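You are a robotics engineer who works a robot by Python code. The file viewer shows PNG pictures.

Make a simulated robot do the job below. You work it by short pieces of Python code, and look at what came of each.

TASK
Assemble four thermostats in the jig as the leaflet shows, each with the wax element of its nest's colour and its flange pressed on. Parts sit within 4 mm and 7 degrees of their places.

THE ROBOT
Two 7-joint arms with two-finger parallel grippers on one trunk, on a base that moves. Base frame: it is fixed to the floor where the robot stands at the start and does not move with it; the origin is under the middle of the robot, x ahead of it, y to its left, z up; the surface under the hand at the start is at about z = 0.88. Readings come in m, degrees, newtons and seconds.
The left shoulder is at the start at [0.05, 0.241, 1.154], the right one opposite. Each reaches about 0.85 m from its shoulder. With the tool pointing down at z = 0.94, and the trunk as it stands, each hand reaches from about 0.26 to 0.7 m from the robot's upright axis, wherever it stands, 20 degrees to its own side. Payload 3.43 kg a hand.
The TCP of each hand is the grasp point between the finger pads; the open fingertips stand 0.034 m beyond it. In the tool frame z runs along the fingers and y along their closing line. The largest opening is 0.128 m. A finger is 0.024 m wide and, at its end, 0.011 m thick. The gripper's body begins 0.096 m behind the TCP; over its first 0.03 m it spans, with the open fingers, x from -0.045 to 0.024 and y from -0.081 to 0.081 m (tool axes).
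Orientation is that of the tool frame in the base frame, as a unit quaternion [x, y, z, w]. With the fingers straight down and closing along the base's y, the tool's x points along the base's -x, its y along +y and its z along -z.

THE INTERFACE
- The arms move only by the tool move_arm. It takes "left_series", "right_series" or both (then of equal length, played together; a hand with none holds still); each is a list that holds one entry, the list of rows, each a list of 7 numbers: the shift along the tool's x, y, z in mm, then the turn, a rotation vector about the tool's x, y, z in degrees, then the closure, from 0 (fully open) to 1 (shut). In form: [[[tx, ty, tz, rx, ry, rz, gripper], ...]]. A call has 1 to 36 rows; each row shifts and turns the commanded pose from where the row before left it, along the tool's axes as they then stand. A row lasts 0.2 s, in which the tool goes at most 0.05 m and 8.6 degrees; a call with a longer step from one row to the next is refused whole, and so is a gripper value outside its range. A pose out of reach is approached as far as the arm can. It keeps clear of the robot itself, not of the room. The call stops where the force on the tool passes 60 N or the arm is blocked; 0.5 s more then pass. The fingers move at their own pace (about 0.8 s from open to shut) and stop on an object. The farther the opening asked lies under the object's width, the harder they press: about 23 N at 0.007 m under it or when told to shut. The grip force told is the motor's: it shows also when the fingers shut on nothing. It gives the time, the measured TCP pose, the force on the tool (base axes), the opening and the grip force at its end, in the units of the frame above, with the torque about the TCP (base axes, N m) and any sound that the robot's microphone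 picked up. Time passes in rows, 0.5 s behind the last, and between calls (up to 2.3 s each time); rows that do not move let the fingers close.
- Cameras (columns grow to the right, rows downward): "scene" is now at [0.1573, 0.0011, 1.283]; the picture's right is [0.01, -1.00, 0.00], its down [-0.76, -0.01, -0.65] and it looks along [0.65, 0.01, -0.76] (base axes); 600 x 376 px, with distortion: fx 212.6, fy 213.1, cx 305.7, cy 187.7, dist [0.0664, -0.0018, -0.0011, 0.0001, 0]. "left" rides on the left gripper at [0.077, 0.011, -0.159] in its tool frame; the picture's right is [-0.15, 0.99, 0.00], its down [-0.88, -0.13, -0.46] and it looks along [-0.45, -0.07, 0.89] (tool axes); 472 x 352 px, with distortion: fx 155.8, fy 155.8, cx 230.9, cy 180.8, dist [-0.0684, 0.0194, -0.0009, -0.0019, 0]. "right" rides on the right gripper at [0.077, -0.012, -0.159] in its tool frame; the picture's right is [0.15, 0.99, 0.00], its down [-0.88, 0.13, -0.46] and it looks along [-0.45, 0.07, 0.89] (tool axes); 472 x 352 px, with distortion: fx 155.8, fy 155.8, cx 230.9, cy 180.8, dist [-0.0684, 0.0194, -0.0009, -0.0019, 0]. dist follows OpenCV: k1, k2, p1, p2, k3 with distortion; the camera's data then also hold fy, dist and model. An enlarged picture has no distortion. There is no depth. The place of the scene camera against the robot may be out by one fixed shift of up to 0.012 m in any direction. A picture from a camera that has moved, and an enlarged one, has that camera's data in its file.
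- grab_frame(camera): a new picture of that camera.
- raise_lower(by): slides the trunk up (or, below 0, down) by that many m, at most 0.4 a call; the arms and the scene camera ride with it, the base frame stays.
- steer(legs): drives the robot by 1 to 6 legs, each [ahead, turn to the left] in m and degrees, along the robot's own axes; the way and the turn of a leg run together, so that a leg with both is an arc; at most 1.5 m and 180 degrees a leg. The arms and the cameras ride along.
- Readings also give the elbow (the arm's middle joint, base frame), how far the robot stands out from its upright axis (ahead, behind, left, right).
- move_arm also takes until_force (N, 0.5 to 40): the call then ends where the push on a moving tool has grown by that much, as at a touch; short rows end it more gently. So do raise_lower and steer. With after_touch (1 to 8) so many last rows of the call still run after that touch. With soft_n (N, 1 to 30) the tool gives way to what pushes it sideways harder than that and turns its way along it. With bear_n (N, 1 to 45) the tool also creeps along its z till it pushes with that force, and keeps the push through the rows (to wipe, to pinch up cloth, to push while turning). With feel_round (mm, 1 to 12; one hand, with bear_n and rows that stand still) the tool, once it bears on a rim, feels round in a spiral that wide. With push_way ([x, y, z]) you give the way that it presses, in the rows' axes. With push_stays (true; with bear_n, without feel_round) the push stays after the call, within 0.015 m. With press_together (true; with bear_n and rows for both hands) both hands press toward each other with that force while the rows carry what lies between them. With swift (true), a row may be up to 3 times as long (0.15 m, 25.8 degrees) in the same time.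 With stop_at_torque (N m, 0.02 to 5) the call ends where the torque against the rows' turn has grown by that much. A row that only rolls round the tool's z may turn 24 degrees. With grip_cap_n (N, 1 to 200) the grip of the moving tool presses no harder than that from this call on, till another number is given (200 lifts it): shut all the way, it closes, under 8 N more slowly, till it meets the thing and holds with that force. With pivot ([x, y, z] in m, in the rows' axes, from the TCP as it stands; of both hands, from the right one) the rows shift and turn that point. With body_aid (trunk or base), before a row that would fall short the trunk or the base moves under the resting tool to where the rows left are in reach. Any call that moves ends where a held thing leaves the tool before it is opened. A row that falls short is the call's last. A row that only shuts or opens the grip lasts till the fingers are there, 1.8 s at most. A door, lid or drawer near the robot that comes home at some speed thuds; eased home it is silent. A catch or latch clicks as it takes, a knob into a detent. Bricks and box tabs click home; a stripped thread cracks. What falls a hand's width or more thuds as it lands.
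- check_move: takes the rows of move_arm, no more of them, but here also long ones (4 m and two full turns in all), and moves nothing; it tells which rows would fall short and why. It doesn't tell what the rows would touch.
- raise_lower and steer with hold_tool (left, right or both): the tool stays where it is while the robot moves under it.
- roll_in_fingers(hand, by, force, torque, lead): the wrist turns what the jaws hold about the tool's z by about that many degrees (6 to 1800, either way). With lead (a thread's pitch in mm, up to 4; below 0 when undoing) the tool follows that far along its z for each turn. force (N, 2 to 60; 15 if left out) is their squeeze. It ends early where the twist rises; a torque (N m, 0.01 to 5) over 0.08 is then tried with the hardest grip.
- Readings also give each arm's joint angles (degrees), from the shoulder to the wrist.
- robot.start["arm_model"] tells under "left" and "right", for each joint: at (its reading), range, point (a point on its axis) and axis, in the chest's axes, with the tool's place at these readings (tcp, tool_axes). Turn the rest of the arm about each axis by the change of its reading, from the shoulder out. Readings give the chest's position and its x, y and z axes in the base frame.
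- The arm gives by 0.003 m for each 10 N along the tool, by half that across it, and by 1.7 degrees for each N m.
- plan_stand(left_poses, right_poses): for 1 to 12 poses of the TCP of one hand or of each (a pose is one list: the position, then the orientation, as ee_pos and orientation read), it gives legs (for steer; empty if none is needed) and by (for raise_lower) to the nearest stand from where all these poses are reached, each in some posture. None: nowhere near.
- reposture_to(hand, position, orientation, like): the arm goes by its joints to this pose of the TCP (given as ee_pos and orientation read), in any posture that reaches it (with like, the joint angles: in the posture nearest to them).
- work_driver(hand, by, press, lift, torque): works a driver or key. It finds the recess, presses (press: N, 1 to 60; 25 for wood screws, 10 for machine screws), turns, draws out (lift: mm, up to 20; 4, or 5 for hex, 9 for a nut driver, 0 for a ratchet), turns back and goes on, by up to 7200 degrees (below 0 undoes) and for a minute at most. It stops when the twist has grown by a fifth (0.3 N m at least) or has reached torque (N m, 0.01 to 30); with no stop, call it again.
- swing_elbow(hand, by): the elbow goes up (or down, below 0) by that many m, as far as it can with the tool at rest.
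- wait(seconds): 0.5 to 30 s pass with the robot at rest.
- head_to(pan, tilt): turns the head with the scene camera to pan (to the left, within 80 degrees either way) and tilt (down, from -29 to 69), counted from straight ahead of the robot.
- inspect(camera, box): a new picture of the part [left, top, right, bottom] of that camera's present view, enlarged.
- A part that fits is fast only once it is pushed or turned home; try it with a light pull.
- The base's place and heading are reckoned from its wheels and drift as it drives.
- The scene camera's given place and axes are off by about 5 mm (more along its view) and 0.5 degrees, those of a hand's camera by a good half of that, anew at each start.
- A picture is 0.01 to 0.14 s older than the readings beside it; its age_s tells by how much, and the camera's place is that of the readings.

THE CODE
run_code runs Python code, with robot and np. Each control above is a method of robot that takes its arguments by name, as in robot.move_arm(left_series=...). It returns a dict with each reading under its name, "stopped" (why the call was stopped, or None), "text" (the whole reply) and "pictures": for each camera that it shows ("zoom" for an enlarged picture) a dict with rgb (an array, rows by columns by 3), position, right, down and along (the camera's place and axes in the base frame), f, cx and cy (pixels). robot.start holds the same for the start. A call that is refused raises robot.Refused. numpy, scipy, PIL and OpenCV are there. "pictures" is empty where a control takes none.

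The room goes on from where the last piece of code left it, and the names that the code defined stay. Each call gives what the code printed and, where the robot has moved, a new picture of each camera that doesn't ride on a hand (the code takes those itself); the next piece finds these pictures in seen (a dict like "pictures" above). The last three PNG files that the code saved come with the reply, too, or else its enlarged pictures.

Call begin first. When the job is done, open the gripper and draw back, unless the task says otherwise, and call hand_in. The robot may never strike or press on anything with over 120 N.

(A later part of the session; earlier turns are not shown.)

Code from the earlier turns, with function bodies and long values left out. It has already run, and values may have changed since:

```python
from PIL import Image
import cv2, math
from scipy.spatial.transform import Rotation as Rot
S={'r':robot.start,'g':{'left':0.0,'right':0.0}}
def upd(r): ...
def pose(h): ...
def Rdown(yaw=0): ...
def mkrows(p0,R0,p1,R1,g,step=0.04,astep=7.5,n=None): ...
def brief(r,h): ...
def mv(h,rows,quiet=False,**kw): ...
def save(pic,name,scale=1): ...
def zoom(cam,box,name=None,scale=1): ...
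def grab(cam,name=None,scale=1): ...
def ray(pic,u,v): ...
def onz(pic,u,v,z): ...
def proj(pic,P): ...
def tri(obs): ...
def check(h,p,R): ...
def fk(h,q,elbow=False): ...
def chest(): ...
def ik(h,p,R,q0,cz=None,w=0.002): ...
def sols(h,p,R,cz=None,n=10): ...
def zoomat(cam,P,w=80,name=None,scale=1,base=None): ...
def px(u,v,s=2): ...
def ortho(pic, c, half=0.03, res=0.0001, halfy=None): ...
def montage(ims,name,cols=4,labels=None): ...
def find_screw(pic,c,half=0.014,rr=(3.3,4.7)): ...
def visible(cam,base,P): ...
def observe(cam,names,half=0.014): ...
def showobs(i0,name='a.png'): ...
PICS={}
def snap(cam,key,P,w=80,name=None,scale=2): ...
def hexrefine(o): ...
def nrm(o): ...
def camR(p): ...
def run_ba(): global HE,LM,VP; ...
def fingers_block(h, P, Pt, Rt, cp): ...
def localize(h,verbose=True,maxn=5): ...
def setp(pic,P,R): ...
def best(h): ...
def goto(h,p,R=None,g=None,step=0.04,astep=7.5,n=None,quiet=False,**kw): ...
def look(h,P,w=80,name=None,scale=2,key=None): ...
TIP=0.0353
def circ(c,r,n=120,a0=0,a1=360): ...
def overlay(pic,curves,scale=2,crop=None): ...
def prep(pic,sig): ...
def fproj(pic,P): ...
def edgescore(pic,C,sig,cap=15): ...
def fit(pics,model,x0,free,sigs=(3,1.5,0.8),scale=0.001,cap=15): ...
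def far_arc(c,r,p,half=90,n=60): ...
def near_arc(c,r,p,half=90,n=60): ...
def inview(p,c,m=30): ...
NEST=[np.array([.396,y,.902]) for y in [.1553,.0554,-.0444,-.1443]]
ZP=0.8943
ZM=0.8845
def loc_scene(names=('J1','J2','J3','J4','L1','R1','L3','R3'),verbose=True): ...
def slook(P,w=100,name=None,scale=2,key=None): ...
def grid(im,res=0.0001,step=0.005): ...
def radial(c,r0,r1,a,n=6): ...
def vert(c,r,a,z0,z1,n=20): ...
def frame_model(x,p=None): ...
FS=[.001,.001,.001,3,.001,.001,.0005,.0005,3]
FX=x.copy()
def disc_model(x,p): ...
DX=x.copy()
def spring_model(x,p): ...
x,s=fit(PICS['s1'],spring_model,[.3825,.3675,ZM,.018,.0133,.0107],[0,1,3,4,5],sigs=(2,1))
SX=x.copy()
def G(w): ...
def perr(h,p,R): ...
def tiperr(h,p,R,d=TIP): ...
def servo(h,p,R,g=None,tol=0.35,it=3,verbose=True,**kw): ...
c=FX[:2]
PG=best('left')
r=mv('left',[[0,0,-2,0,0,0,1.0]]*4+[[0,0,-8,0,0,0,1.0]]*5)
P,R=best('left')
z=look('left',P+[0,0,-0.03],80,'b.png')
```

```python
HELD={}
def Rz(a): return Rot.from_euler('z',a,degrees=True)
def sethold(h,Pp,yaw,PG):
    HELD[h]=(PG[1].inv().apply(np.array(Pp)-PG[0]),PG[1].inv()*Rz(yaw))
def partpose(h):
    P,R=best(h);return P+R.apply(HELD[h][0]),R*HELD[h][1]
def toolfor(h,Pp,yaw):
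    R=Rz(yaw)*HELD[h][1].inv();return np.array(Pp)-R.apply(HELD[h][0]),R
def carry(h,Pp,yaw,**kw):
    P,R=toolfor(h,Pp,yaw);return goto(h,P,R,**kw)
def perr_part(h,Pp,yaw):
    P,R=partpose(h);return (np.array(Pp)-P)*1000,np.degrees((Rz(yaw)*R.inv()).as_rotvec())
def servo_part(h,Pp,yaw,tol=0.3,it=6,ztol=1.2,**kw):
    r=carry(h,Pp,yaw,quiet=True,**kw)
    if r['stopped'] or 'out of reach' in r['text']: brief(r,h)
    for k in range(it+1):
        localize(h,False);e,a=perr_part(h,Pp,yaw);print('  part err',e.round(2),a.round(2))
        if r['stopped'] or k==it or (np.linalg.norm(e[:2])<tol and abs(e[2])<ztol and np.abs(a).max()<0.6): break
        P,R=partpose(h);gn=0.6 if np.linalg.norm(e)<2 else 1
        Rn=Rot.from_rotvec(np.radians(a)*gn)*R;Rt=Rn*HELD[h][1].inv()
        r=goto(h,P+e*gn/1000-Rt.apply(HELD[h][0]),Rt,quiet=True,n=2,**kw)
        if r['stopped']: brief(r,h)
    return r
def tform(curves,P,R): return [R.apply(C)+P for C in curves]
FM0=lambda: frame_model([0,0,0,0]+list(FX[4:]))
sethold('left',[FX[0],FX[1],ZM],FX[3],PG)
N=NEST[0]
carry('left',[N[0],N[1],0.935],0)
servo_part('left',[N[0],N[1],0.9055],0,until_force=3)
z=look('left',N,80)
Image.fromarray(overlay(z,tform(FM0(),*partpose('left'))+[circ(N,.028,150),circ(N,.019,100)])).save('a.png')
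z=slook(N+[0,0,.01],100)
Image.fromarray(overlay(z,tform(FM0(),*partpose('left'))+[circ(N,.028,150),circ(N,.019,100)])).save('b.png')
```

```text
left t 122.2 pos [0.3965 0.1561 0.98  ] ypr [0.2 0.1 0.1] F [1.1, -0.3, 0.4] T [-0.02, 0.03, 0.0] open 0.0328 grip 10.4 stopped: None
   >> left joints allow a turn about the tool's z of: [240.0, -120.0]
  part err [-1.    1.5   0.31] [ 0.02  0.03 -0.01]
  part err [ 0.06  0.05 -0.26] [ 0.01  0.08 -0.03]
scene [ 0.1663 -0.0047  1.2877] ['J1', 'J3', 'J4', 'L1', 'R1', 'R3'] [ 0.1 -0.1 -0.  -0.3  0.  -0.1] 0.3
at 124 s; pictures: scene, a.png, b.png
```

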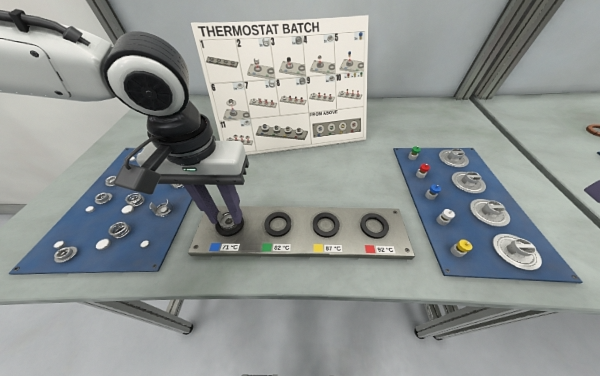

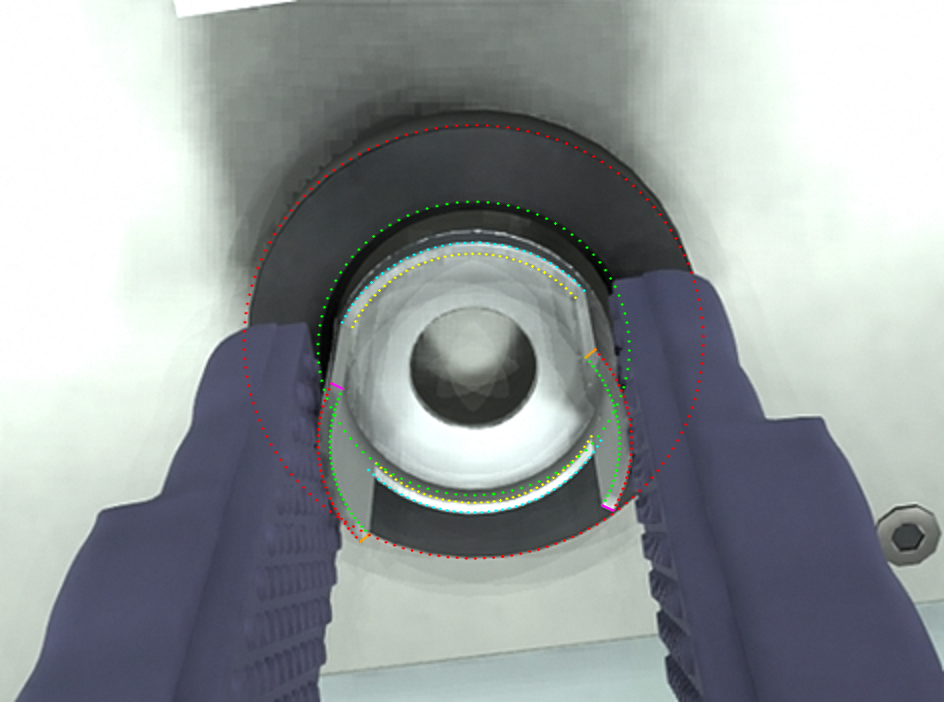

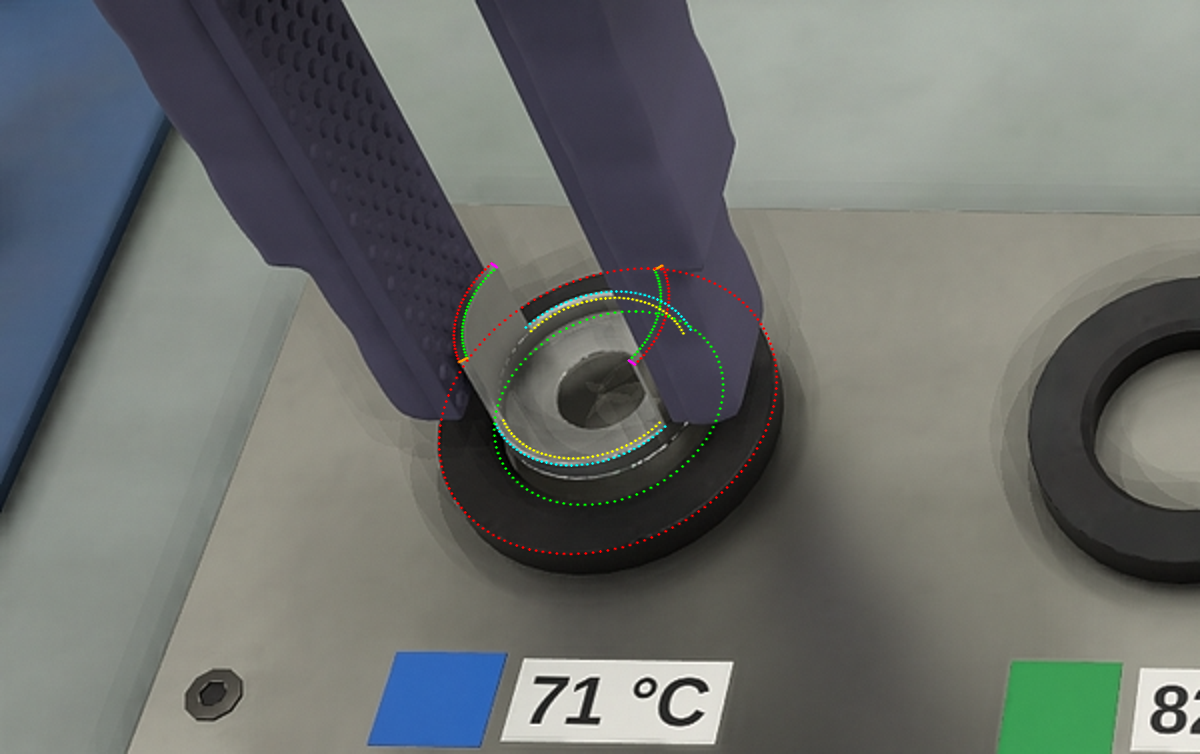

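```python
def down(h,dist,step=1.5,force=4,**kw):
    P,R=best(h);n=int(math.ceil(dist/step));v=R.inv().apply([0,0,-dist/n])
    return mv(h,[[float(v[0]),float(v[1]),float(v[2]),0,0,0,S['g'][h]]]*n,until_force=force,**kw)
def up(h,dist,step=8,slow=4,**kw):
    P,R=best(h);u=R.inv().apply([0,0,1.0]);rows=[]
    seq=[2]*int(slow//2) ;rest=dist-sum(seq);n=max(1,int(math.ceil(rest/step)));seq+=[rest/n]*n
    return mv(h,[[float(u[0]*d),float(u[1]*d),float(u[2]*d),0,0,0,S['g'][h]] for d in seq],**kw)
def meanF(h,s=0.8):
    r=upd(robot.wait(seconds=s));print([l for l in r['text'].split('\n') if h+'_mean' in l or h+'_force' in l or 'sound' in l.lower()]);return r
r=down('left',14)
meanF('left');localize('left');print(partpose('left')[0])
z=look('left',N,80)
Image.fromarray(overlay(z,tform(FM0(),*partpose('left'))+[circ(N,.028,150),circ(N,.019,100)])).save('a.png')
```

```text
left t 127.3 pos [0.395  0.1571 0.9411] ypr [0.2 0.1 0.2] F [-0.3, 0.5, 0.2] T [-0.02, 0.02, -0.01] open 0.0328 grip 11.1 stopped: stopped in row 10 (left hand): the force on the tool changed by as much as was asked; the commanded pose now lies on the row's line, as far along as the tool got
   >> left joints allow a turn about the tool's z of: [240.0, -110.0] | stopped in row 10 (left hand): the force on the tool changed by as much as was asked; the commanded pose now lies on the row's line, as far along as the tool got
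['left_force: [0.2, -0.8, 0.2]', 'left_mean force: [-0.04, -0.09, 0.44]']
loc left [0.3957 0.1564 0.9408] ypr [0.26 0.06 0.21] ['J1', 'L1', 'J4'] corr [ 0.6 -0.8 -0.3  0.4 -1.  -0.5] maxres 0.3
[0.3959 0.1563 0.8944]
at 128 s; pictures: scene, a.png
```

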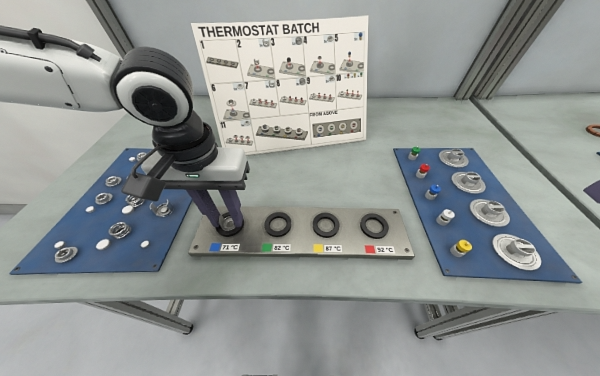

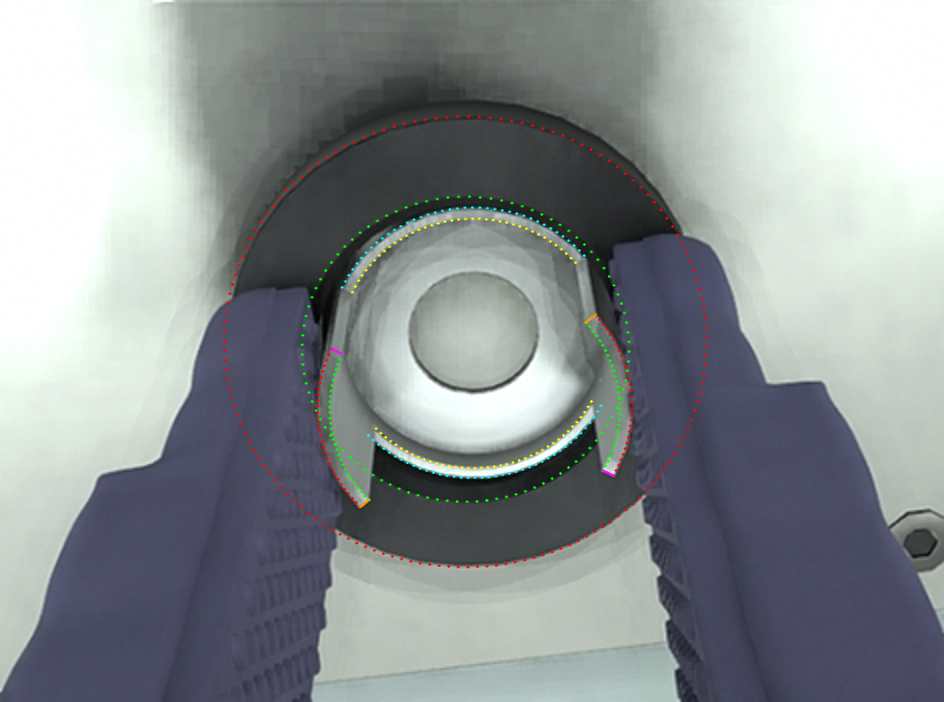

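```python
r=mv('left',[[0,-0.9,0,0,0,0,1]]*1+[[0,0,0,0,0,0,1]]*2)
localize('left');print(partpose('left')[0])
r=mv('left',[[0,0,0,0,0,0,G(0.046)]])
r=up('left',45)
z=look('left',N,80);z2=slook(N+[0,0,.01],100)
x,s=fit([z,z2],frame_model,[N[0],N[1],ZP]+list(FX[3:]),[0,1,2,3],sigs=(2,.8),scale=FS);print(x,s)
FR={0:x}
montage([overlay(p,frame_model(x),3,(N,300)) for p in (z,z2)],'a.png',2)
```

```text
left t 128.7 pos [0.3957 0.1563 0.94  ] ypr [0.2 0.1 0.2] F [-0.1, -0.9, 0.5] T [-0.01, -0.02, -0.02] open 0.0328 grip 10.9 stopped: None
   >> left joints allow a turn about the tool's z of: [240.0, -110.0]
loc left [0.3959 0.1555 0.9405] ypr [0.25 0.09 0.19] ['J1', 'L1', 'J4'] corr [ 0.2 -0.8  0.5  0.7 -0.4 -0.3] maxres 0.6
[0.396  0.1553 0.8941]
left t 129.9 pos [0.3957 0.1563 0.94  ] ypr [0.2 0.1 0.2] F [0.1, 0.0, 0.4] T [0.02, 0.01, 0.0] open 0.0457 grip 0.2 stopped: None
   >> left joints allow a turn about the tool's z of: [240.0, -110.0]
left t 131.9 pos [0.3961 0.1566 0.9867] ypr [0.1 0.1 0.2] F [-0.8, -0.6, -0.2] T [-0.04, -0.02, 0.02] open 0.0457 grip 0.2 stopped: None
   >> left joints allow a turn about the tool's z of: [240.0, -120.0]
loc left [0.3965 0.1555 0.9854] ypr [0.21 0.1  0.16] ['J1', 'L1', 'J4', 'J3'] corr [ 0.4 -1.1 -1.3  1.1 -0.3 -1.6] maxres 0.5
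scene [ 0.1662 -0.0047  1.2887] ['J1', 'J3', 'J4', 'L1', 'R1', 'R3'] [ 0.1 -0.1  0.1 -0.4 -0.  -0.1] 0.4
[ 0.396   0.1552  0.8943 -0.0477  0.0057  0.025   0.0169  0.0156 33.8874] 31.654974950367
at 132 s; pictures: scene, a.png
```

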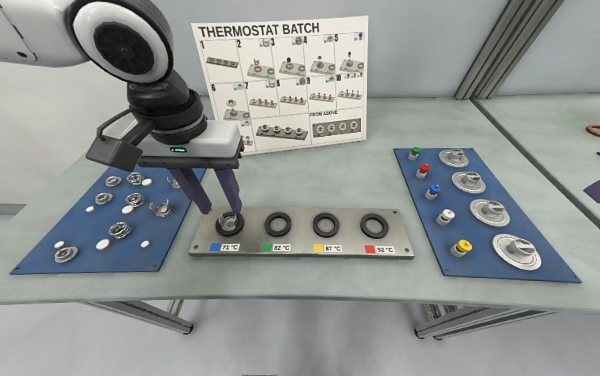

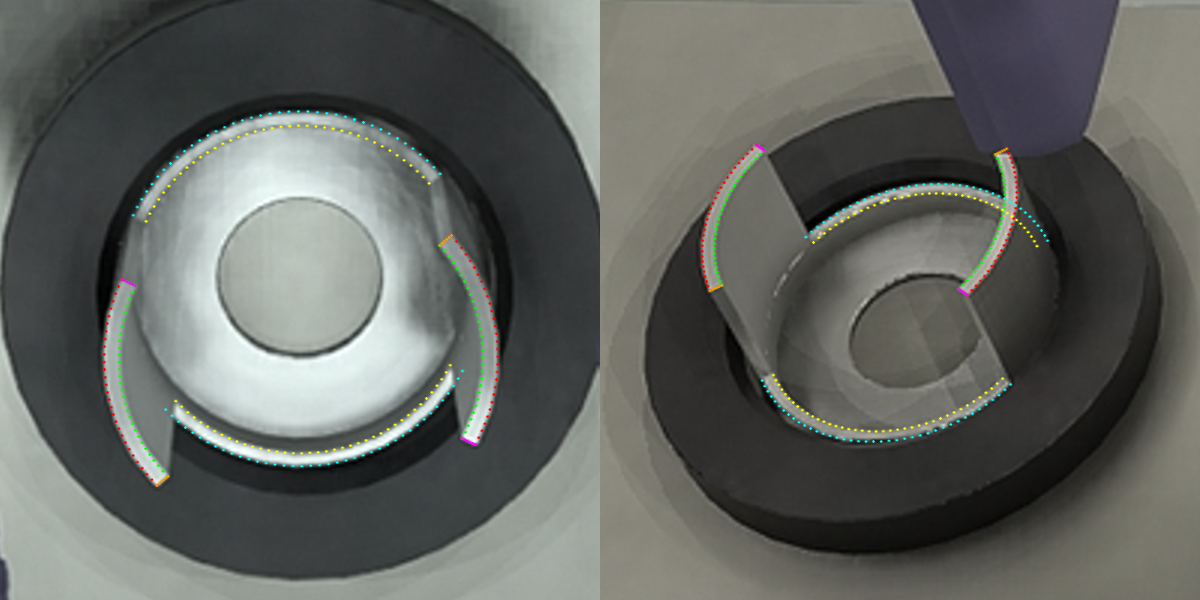

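```python
def lift_to(h,z):
    P,R=best(h)
    if P[2]<z-0.002: goto(h,[P[0],P[1],z],R,quiet=True)
def travel(h,xy,yaw,z=1.0,g=None):
    lift_to(h,z)
    r=goto(h,[xy[0],xy[1],z],Rdown(yaw),g,quiet=True)
    if r['stopped'] or 'out of reach' in r['text']: brief(r,h)
    return r
def SM0():
    return [circ([0,0,SX[3]],SX[4],80),circ([0,0,.001],SX[4],80)]
def spring_model2(x,p):
    cx,cy,z0,h,ro,ri=x
    return [far_arc([cx,cy,z0+h],ro,p,100),near_arc([cx,cy,z0+h],.0110,p,100),near_arc([cx,cy,z0+.001],ro,p,80)]
c=SX[:2]
travel('left',c,0,0.99,G(0.042))
servo('left',[c[0],c[1],0.955],Rdown(0),tol=1,it=1)
r=servo('left',[c[0],c[1],ZM+0.009+TIP],Rdown(0),tol=0.5,until_force=3)
brief(r,'left')
z=look('left',[c[0],c[1],0.9],80)
Image.fromarray(overlay(z,tform(SM0(),np.array([c[0],c[1],ZM]),Rz(0)))).save('a.png')
```

```text
servo err [-1.4   0.    0.77] [-0.04 -0.17  0.28]
  servo err [ 0.31 -0.04 -1.06] [ 0.02 -0.06  0.22]
  servo err [-0.49  0.23 -1.18] [ 0.05 -0.07 -0.28]
  servo err [0.45 0.38 0.01] [-0.   -0.03 -0.27]
  servo err [ 0.51 -0.35  0.32] [-0.    0.46  0.28]
  servo err [ 0.51 -0.83  0.4 ] [ 0.11 -0.1   0.24]
left t 138.4 pos [0.3835 0.3697 0.9279] ypr [-0.2  0.2 -0.1] F [0.1, 0.7, -0.4] T [-0.01, 0.01, -0.01] open 0.0418 grip 0.1 stopped: None
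   >> left joints allow a turn about the tool's z of: [210.0, -130.0]
at 138 s; pictures: scene, a.png
```

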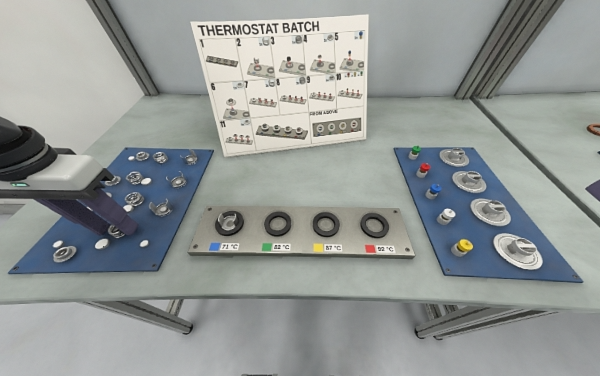

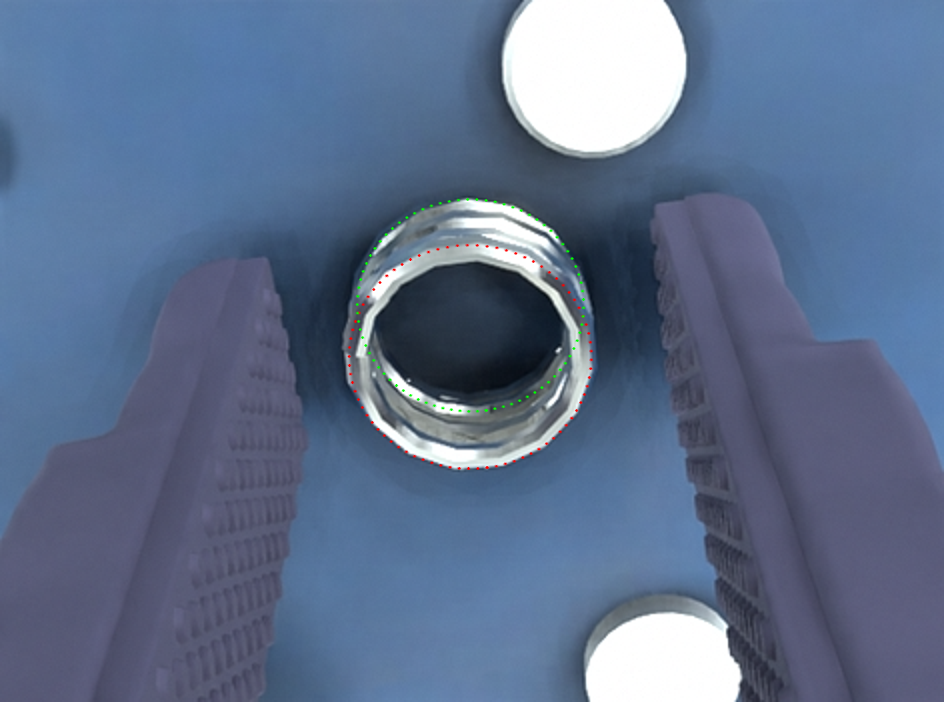

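```python
def close(h,cap=12):
    r=mv(h,[[0,0,0,0,0,0,1.0]],grip_cap_n=cap,quiet=True)
    r=mv(h,[[0,0,0,0,0,0,1.0]]*3);localize(h);return r
close('left',10);PG=best('left')
z=look('left',[c[0],c[1],0.9],80)
x,s=fit([z],spring_model2,SX,[0,1],sigs=(2,1));print(x,s,SX)
sethold('left',[x[0],x[1],ZM],0,PG);print(HELD['left'][0])
i1=overlay(z,tform(SM0(),*partpose('left')),3,(partpose('left')[0]+[0,0,.01],300))
up('left',45)
z=look('left',best('left')[0]+[0,0,-0.03],80)
i2=overlay(z,tform(SM0(),*partpose('left')),3,(partpose('left')[0]+[0,0,.01],300))
montage([i1,i2],'a.png',2)
```

```text
left t 140.7 pos [0.3835 0.3696 0.9279] ypr [ 0.   0.  -0.1] F [-0.1, 0.4, 0.1] T [-0.01, 0.01, 0.01] open 0.0276 grip 8.9 stopped: None
   >> left joints allow a turn about the tool's z of: [210.0, -130.0]
loc left [0.3827 0.3688 0.9285] ypr [-0.11  0.07 -0.1 ] ['L1', 'L2', 'J1', 'J2'] corr [-0.8 -0.8  0.6 -0.2  1.1  1.9] maxres 0.5
[0.383  0.3688 0.8845 0.0167 0.0134 0.0114] 3.809383767730449 [0.3832 0.368  0.8845 0.0167 0.0134 0.0114]
[-0.0003  0.0001  0.044 ]
left t 142.7 pos [0.3831 0.369  0.9726] ypr [-0.1 -0.  -0.1] F [0.1, -0.2, -0.7] T [-0.01, 0.01, 0.02] open 0.0276 grip 8.7 stopped: None
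   >> left joints allow a turn about the tool's z of: [210.0, -130.0]
loc left [0.3829 0.3684 0.9737] ypr [-0.12  0.06 -0.15] ['L1', 'L2', 'J1', 'J2'] corr [-0.2 -0.6  1.1  0.5  1.1  0.1] maxres 0.6
at 143 s; pictures: scene, a.png
```

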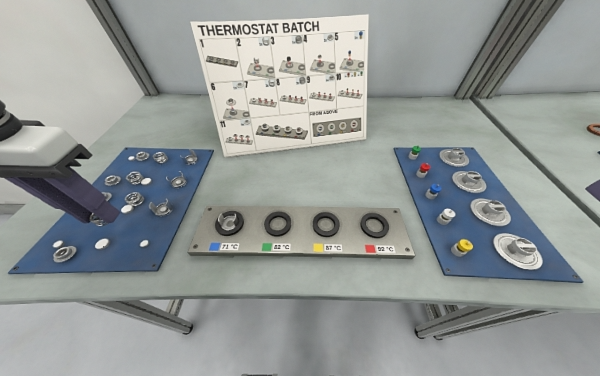

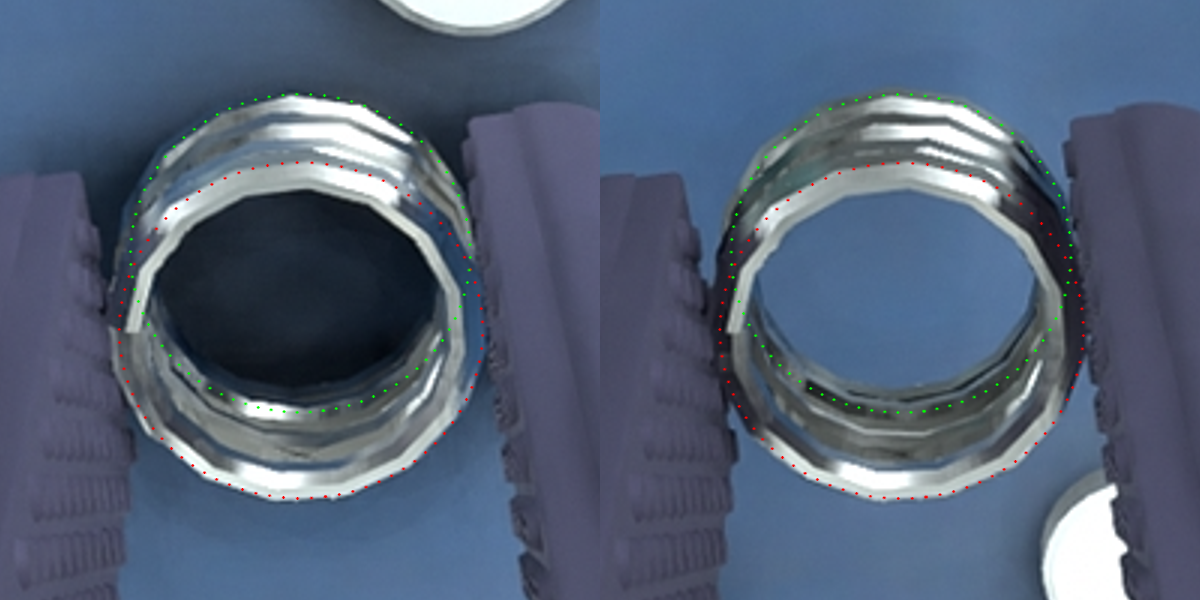

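```python
F=FR[0]
carry('left',[F[0],F[1],0.945],-90)
servo_part('left',[F[0],F[1],0.9225],-90,until_force=3)
def both(h,P,curves,name='a.png',size=300,sc=3):
    z=look(h,P,80);z2=slook(P,100)
    montage([overlay(p,curves,sc,(np.array(P),size)) for p in (z,z2)],name,2);return z,z2
both('left',[F[0],F[1],.92],tform(SM0(),*partpose('left'))+frame_model(F));
```

```text
left t 145.6 pos [0.3974 0.1576 0.9877] ypr [-90.   -0.2  -0.3] F [0.5, -0.5, -0.1] T [-0.03, 0.0, -0.02] open 0.0276 grip 9.0 stopped: None
   >> left joints allow a turn about the tool's z of: [150.0, -210.0]
  part err [0.94 2.15 0.02] [-0.02 -0.2  -0.06]
  part err [-1.04  0.28 -0.45] [-0.12  0.3  -0.04]
  part err [-0.4   0.16  0.3 ] [-0.21  0.17 -0.04]
  part err [-0.1  0.2  0.7] [-0.23 -0.14 -0.01]
scene [ 0.1663 -0.0047  1.289 ] ['J1', 'J3', 'J4', 'L1', 'R1', 'R3'] [ 0.1 -0.1 -0.  -0.3 -0.  -0.1] 0.4
at 149 s; pictures: scene, a.png
```

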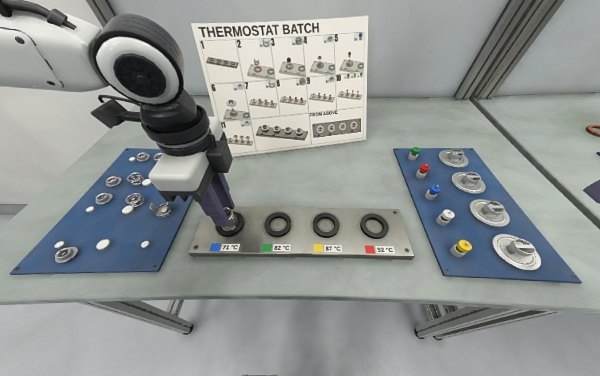

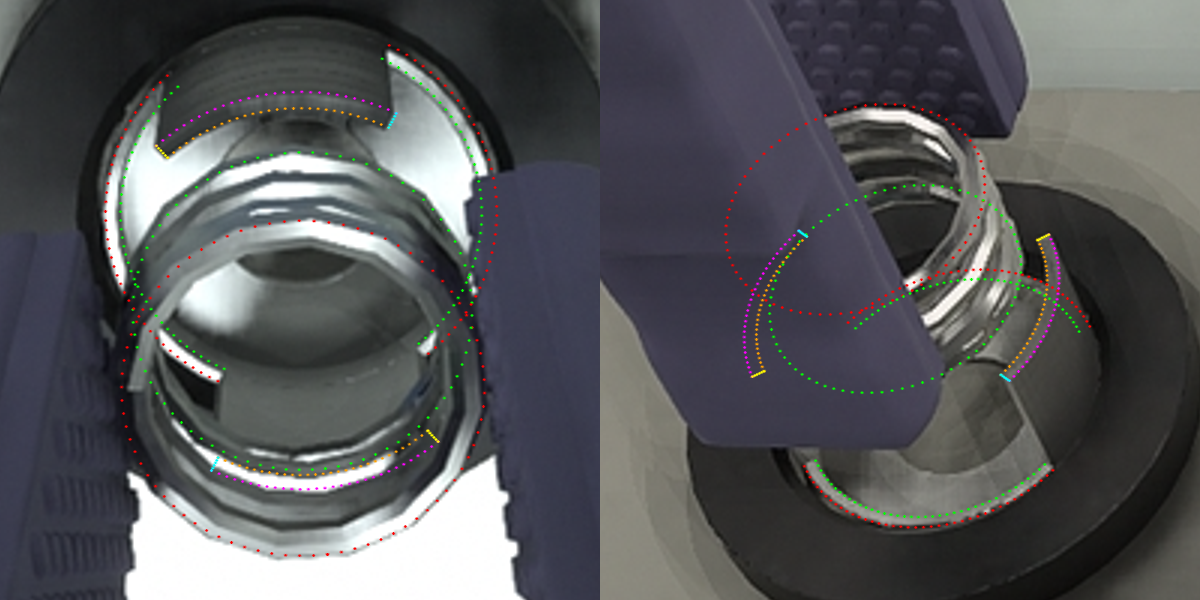

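```python
r=down('left',7,force=3);localize('left');print(partpose('left')[0])
if not r['stopped']:
    r=servo_part('left',[F[0],F[1],0.9025],-90,tol=0.4,until_force=3)
if not r['stopped']:
    r=down('left',10,force=3)
meanF('left');localize('left');print(partpose('left')[0])
both('left',[F[0],F[1],.91],tform(SM0(),*partpose('left'))+frame_model(F));
```

```text
left t 150.2 pos [0.3957 0.1564 0.9594] ypr [-89.9   0.3  -0.2] F [0.1, -0.1, 0.1] T [0.02, -0.02, 0.02] open 0.0276 grip 9.6 stopped: None
   >> left joints allow a turn about the tool's z of: [150.0, -200.0]
loc left [0.3968 0.1562 0.9592] ypr [-90.08   0.29  -0.26] ['J2', 'J1', 'L1', 'L3'] corr [ 1.1 -0.2 -0.2  1.8 -0.7  2.8] maxres 0.4
[0.3966 0.1561 0.9153]
  part err [0.48 0.01 0.46] [-0.21 -0.11  0.01]
  part err [-0.68 -0.24 -0.7 ] [ 0.33 -0.18 -0.04]
  part err [ 0.25 -0.04 -0.3 ] [-0.04  0.26  0.05]
left t 154.8 pos [0.3958 0.1551 0.9409] ypr [-90.2   0.1   0.1] F [0.3, -0.3, -0.3] T [0.02, -0.03, 0.01] open 0.0276 grip 8.9 stopped: stopped in row 7 (left hand): the force on the tool changed by as much as was asked; the commanded pose now lies on the row's line, as far along as the tool got
   >> left joints allow a turn about the tool's z of: [150.0, -200.0] | stopped in row 7 (left hand): the force on the tool changed by as much as was asked; the commanded pose now lies on the row's line, as far along as the tool got
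['left_force: [-0.1, 0.3, 1.4]', 'left_mean force: [0.08, 0.1, 0.07]']
loc left [0.3953 0.1548 0.9395] ypr [-90.14   0.04   0.08] ['J2', 'J1', 'L1', 'L3'] corr [-0.5 -0.4 -1.4  0.1 -0.7 -0.3] maxres 0.5
[0.3954 0.1545 0.8955]
scene [ 0.1663 -0.0047  1.2894] ['J1', 'J3', 'J4', 'L1', 'R1', 'R3'] [ 0.  -0.1  0.1 -0.3  0.  -0. ] 0.3
at 156 s; pictures: scene, a.png
```

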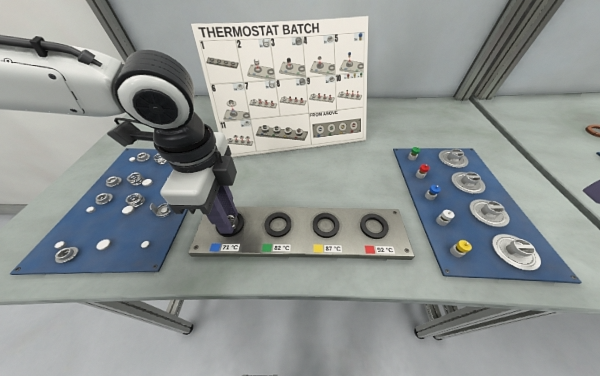

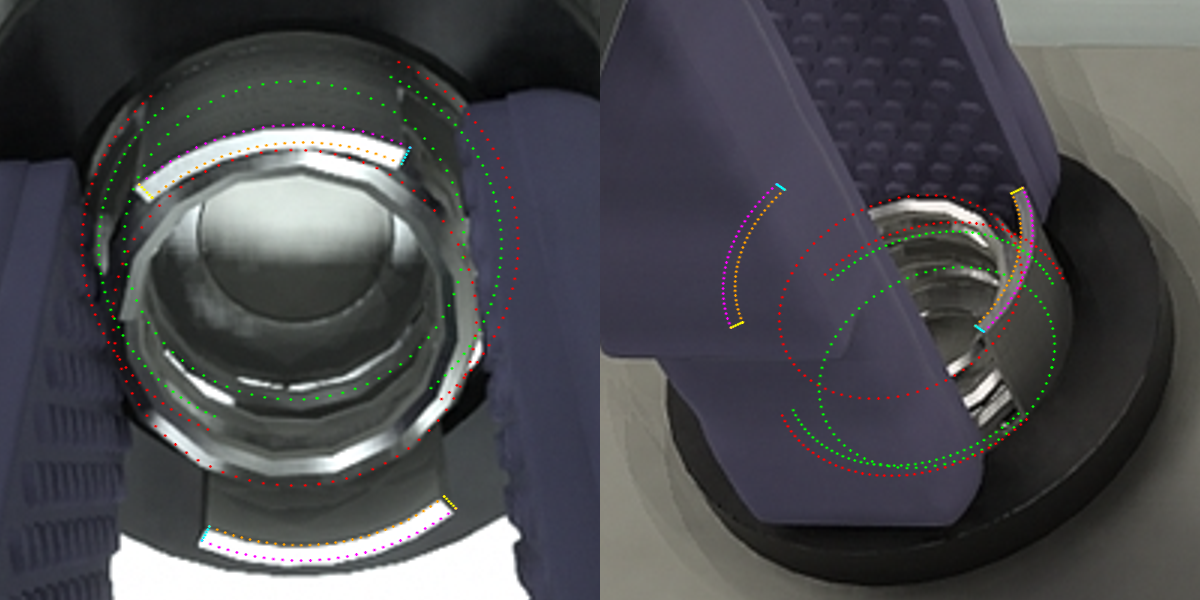

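```python
r=mv('left',[[0,0,0,0,0,0,G(0.038)]])
r=up('left',45)
z=look('left',[F[0],F[1],.91],80)
goto('left',[0.40,0.21,0.99],Rdown(0),g=G(0.06),quiet=True)
z1=look('left',[F[0],F[1],.91],80);z2=slook([F[0],F[1],.91],100)
def spring_top(x,p):
    cx,cy,z0,h,ro,ri=x
    return [far_arc([cx,cy,z0+h],ro,p,100),near_arc([cx,cy,z0+h],.0110,p,100)]
x,s=fit([z,z1,z2],spring_top,[F[0],F[1],.8955]+list(SX[3:]),[0,1,2],sigs=(2,1));print(x,s)
F2,s=fit([z,z1,z2],frame_model,F,[0,1,3],sigs=(1.5,.8),scale=FS);print(F2,s)
SP={0:x}
montage([overlay(p,tform(SM0()[:1],x[:3],Rz(0))+frame_model(F2)[:2]+frame_model(F2)[6:8],3,(np.array([F[0],F[1],.91]),230)) for p in (z,z1,z2)],'a.png',3)
```

```text
left t 156.4 pos [0.3957 0.1552 0.9409] ypr [-90.2   0.1   0.1] F [-0.6, -0.6, -0.2] T [0.01, 0.01, 0.02] open 0.0376 grip 0.1 stopped: None
   >> left joints allow a turn about the tool's z of: [150.0, -200.0]
left t 158.3 pos [0.3933 0.1573 0.9852] ypr [-90.    0.    0.2] F [-0.4, 1.0, -0.3] T [-0.02, 0.0, -0.02] open 0.0376 grip 0.0 stopped: None
   >> left joints allow a turn about the tool's z of: [150.0, -210.0]
loc left [0.3945 0.1558 0.9842] ypr [-90.11  -0.09   0.1 ] ['J2', 'J1', 'L1', 'L3'] corr [ 1.2 -1.5 -1.   1.1 -1.6  1.9] maxres 1.2
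loc left [0.3994 0.2096 0.9897] ypr [ 0.17 -0.16  0.  ] ['J2', 'J1', 'L1', 'L2', 'J4'] corr [ 0.1  0.2 -0.3 -2.1 -0.8  1.1] maxres 1.5
scene [ 0.1662 -0.0047  1.2891] ['J1', 'J3', 'J4', 'L1', 'R1', 'L3', 'R3'] [ 0.1 -0.2  0.  -0.2 -0.1  0. ] 0.6
[0.396  0.1549 0.8944 0.0167 0.0134 0.0114] 6.307251796588018
[ 0.3957  0.1549  0.8943  0.0979  0.0057  0.025   0.0169  0.0156 33.8874] 49.52906184772107
at 161 s; pictures: scene, a.png
```

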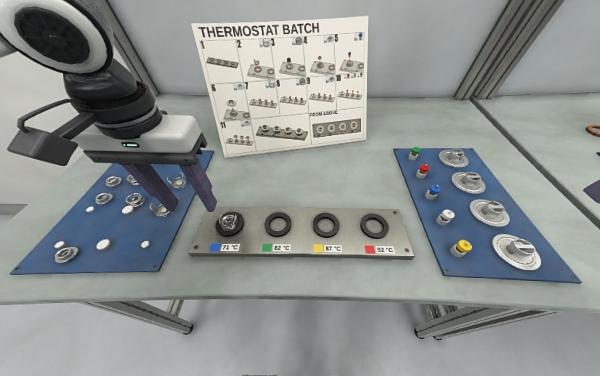

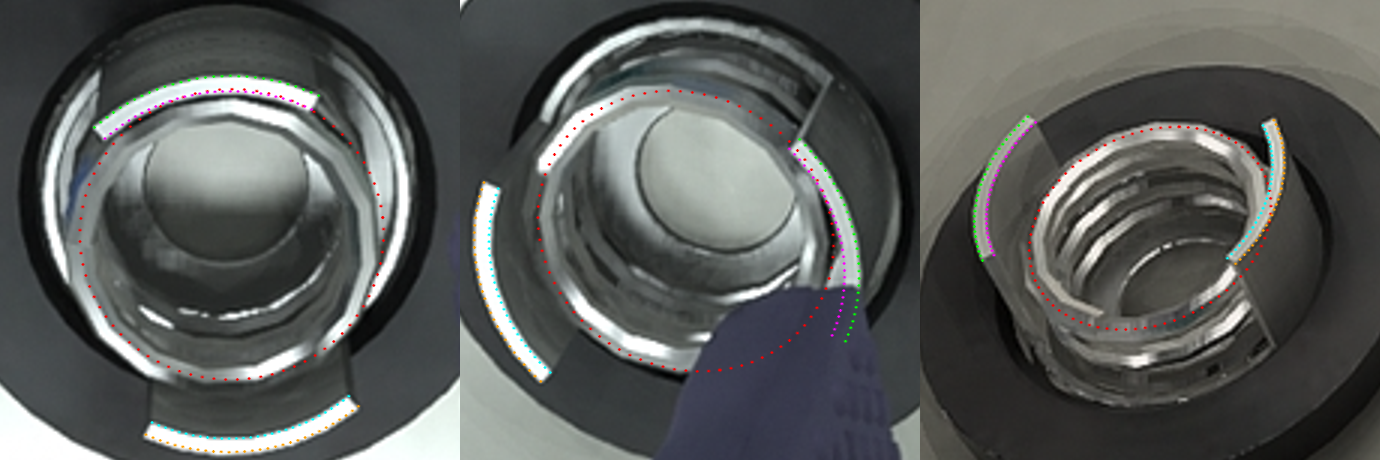

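```python
FR[0]=F2
def DM0(): return [circ([0,0,DX[3]],DX[4],80),circ([0,0,DX[5]],DX[6],60)]
c=DX[:2]
travel('left',c,0,0.98,G(0.036))
servo('left',[c[0],c[1],0.945],Rdown(0),tol=1,it=1)
r=servo('left',[c[0],c[1],ZM+0.0062+TIP],Rdown(0),tol=0.6,until_force=3)
brief(r,'left')
z=look('left',[c[0],c[1],0.89],80)
Image.fromarray(overlay(z,tform(DM0(),np.array([c[0],c[1],ZM]),Rz(0)))).save('a.png')
```

```text
servo err [ 0.5   2.16 -2.21] [-0.19 -0.42 -0.02]
  servo err [-1.31  0.02 -0.2 ] [-0.15  0.03 -0.05]
  servo err [-0.45 -0.01  2.07] [-0.14 -0.04 -0.03]
  servo err [-0.74 -0.13 -0.25] [0.25 0.03 0.01]
  servo err [-0.14 -0.06 -0.85] [-0.04  0.08 -0.03]
  servo err [ 0.34 -0.14  0.17] [-0.12  0.02 -0.03]
left t 167.7 pos [0.3362 0.4358 0.9261] ypr [ 0.1 -0.   0.1] F [0.2, 0.3, -0.4] T [0.0, -0.02, -0.03] open 0.0356 grip 0.0 stopped: None
   >> left joints allow a turn about the tool's z of: [190.0, -140.0]
at 168 s; pictures: scene, a.png
```

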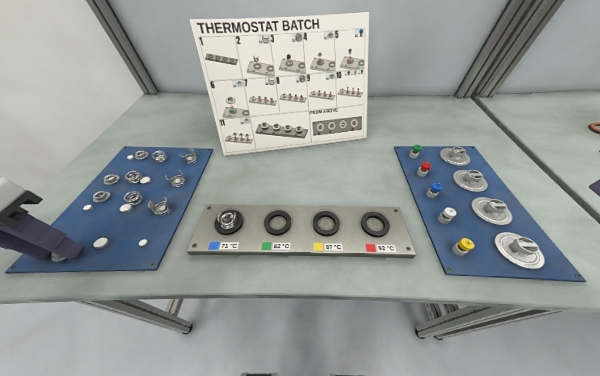

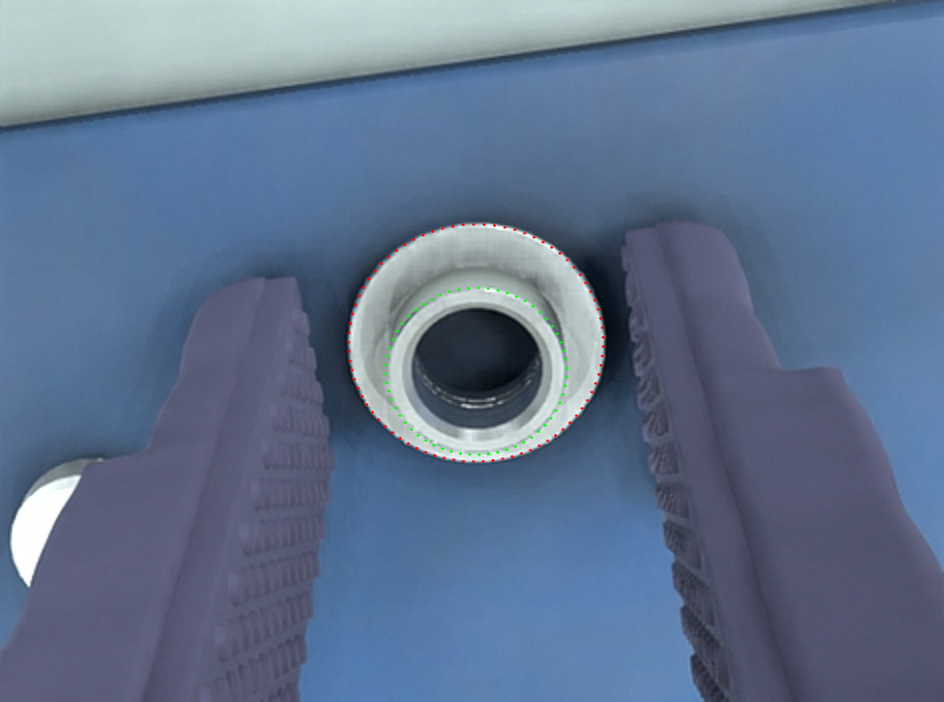

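```python
close('left',10);PG=best('left')
z=look('left',[c[0],c[1],0.89],80)
def disc_model2(x,p):
    cx,cy,z0,hp,rp,hc,rc=x
    return [near_arc([cx,cy,z0+hp],rp,p,50),far_arc([cx,cy,z0+hp],rp,p,40),circ([cx,cy,z0+hc-.0012],.0076,60)]
x,s=fit([z],disc_model2,DX,[0,1],sigs=(2,1));print(x,s,DX)
sethold('left',[x[0],x[1],ZM],0,PG);print(HELD['left'][0])
i1=overlay(z,tform(DM0(),*partpose('left')),3,(partpose('left')[0]+[0,0,.01],300))
up('left',45)
z=look('left',best('left')[0]+[0,0,-0.03],80)
i2=overlay(z,tform(DM0(),*partpose('left')),3,(partpose('left')[0]+[0,0,.01],300))
montage([i1,i2],'a.png',2)
```

```text
left t 170.1 pos [0.3361 0.4358 0.9261] ypr [ 0.1 -0.   0.1] F [-0.7, -0.3, -0.5] T [-0.01, 0.01, 0.01] open 0.018 grip 9.4 stopped: None
   >> left joints allow a turn about the tool's z of: [190.0, -140.0]
loc left [0.3363 0.4353 0.9256] ypr [ 0.03 -0.01  0.13] ['L2', 'L1', 'J1'] corr [ 0.2 -0.5 -0.5 -0.3 -0.2  1.5] maxres 0.4
[0.3367 0.4351 0.8845 0.0039 0.0147 0.0118 0.0101] 4.3354670671814315 [0.3367 0.4352 0.8845 0.0039 0.0147 0.0118 0.0101]
[-0.0004 -0.0003  0.0411]
left t 172.1 pos [0.3375 0.4348 0.9715] ypr [ 0.1 -0.   0.1] F [0.3, 0.1, -0.7] T [0.0, 0.02, 0.01] open 0.018 grip 8.6 stopped: None
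   >> left joints allow a turn about the tool's z of: [200.0, -140.0]
loc left [0.3371 0.4351 0.9713] ypr [ 0.04 -0.07  0.16] ['L2', 'L1', 'J1', 'J2'] corr [-0.4  0.3 -0.2 -0.8 -1.3  1.3] maxres 0.6
at 172 s; pictures: scene, a.png
```

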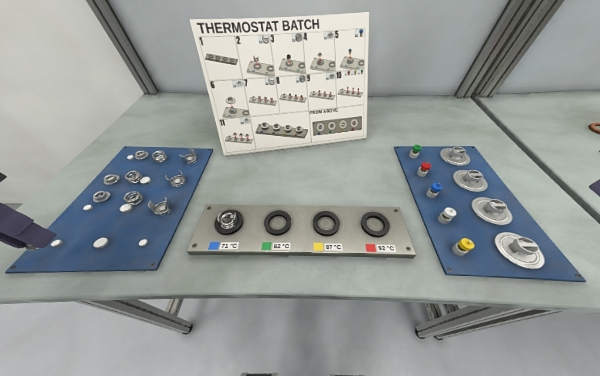

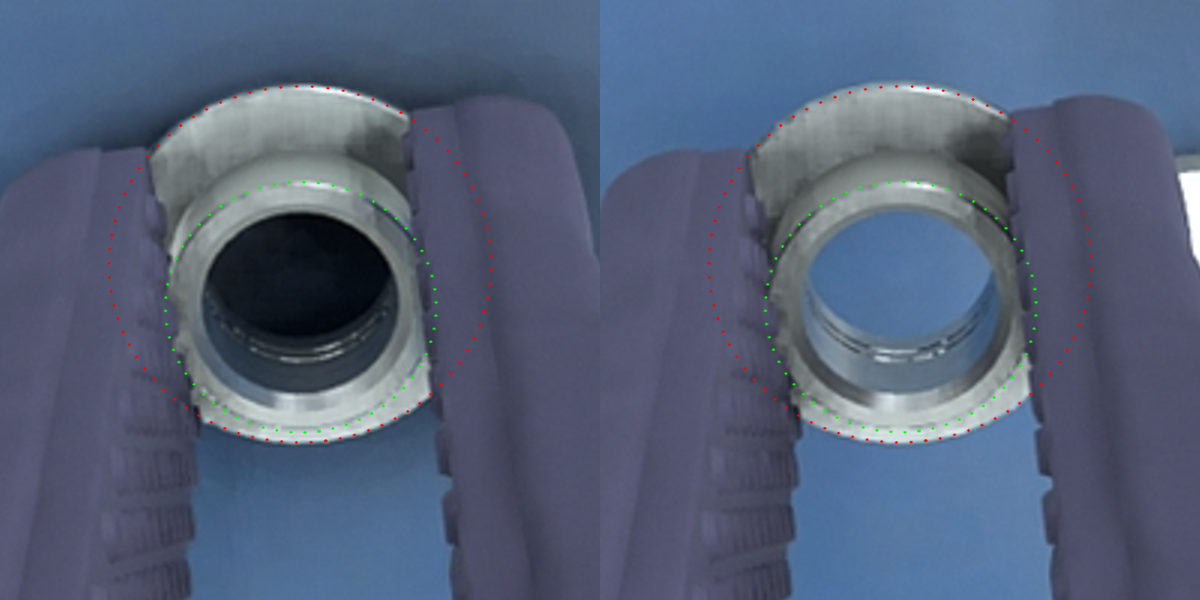

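```python
F=FR[0];T=np.array([0.3956,0.1549])
carry('left',[T[0],T[1],0.945],-90)
servo_part('left',[T[0],T[1],0.9205],-90,until_force=3)
both('left',[F[0],F[1],.92],tform(DM0(),*partpose('left'))+frame_model(F));
```

```text
left t 175.2 pos [0.3959 0.1559 0.9855] ypr [-90.2  -0.4  -0.2] F [-0.1, 0.2, 0.2] T [-0.01, -0.03, 0.01] open 0.018 grip 8.3 stopped: None
   >> left joints allow a turn about the tool's z of: [150.0, -210.0]
  part err [-1.   -0.36 -0.85] [-0.07  0.19  0.06]
  part err [ 0.14 -0.27  0.02] [-0.04  0.21 -0.42]
  part err [ 0.38  0.02 -0.39] [-0.04  0.2   0.09]
  part err [ 0.52  0.35 -0.11] [-0.05  0.18  0.1 ]
  part err [-0.48  0.3   0.  ] [-0.12 -0.31  0.03]
  part err [-0.34  0.44  0.17] [-0.09 -0.29  0.1 ]
  part err [ 0.65  0.41 -0.09] [ 0.03  0.3  -0.38]
scene [ 0.1662 -0.0046  1.2827] ['J1', 'J3', 'J4', 'L1', 'R1', 'R3'] [ 0.   0.  -0.  -0.4  0.1 -0.2] 0.3
at 180 s; pictures: scene, a.png
```

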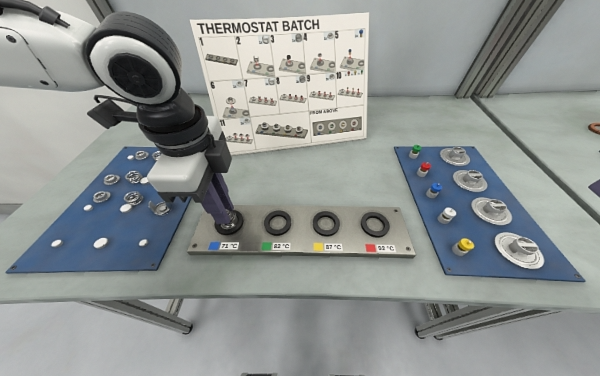

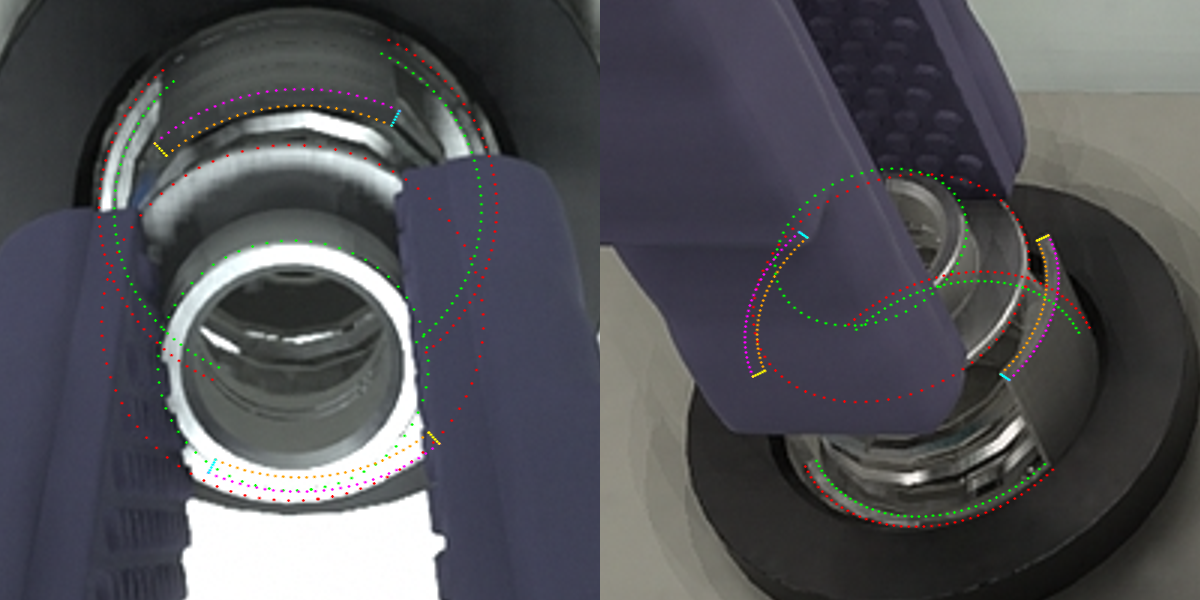

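```python
def servo_part(h,Pp,yaw,tol=0.3,it=7,ztol=1.2,first=True,**kw):
    r=S['r']
    if first:
        r=carry(h,Pp,yaw,quiet=True,**kw)
        if r['stopped'] or 'out of reach' in r['text']: brief(r,h)
    log=[]
    for k in range(it+1):
        localize(h,False);e,a=perr_part(h,Pp,yaw);log.append(e.round(1).tolist())
        if (first or k>0) and r['stopped']: break
        if k==it or (np.linalg.norm(e[:2])<tol and abs(e[2])<ztol and np.abs(a).max()<0.8): break
        P,R=partpose(h);gn=0.7 if np.linalg.norm(e)<2 else 1
        Rn=Rot.from_rotvec(np.radians(a)*(0.8 if np.abs(a).max()>=0.8 else 0))*R;Rt=Rn*HELD[h][1].inv()
        r=goto(h,P+e*gn/1000-Rt.apply(HELD[h][0]),Rt,quiet=True,n=1,**kw)
        if r['stopped']: brief(r,h)
    print('  part errs',log,'rot',a.round(2))
    return r
r=servo_part('left',[T[0],T[1],0.9190],-90,first=False,until_force=3)
r=down('left',4,force=2.5);localize('left');print(partpose('left')[0])
```

```text
part errs [[0.7, 0.4, -1.6], [-0.5, 0.4, -0.6], [-0.5, 0.4, -0.4], [0.5, -0.5, -0.5], [0.4, -0.6, 0.7], [-0.5, 0.9, 0.0], [-0.6, 0.1, -0.3], [0.4, -0.1, -0.1]] rot [-0.04  0.18 -0.39]
left t 184.8 pos [0.3941 0.155  0.9559] ypr [-89.5   0.2   0.3] F [-1.2, 0.4, 0.2] T [0.01, -0.03, -0.01] open 0.018 grip 9.4 stopped: None
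   >> left joints allow a turn about the tool's z of: [150.0, -200.0]
loc left [0.3943 0.1552 0.9557] ypr [-89.59   0.05   0.32] ['J2', 'J1', 'L1', 'L3'] corr [ 0.2  0.2 -0.2  0.1 -2.   1.3] maxres 0.7
[0.3942 0.1549 0.9146]
at 185 s; pictures: scene, 958_zoom.png, 959_zoom.png, 960_zoom.png
```

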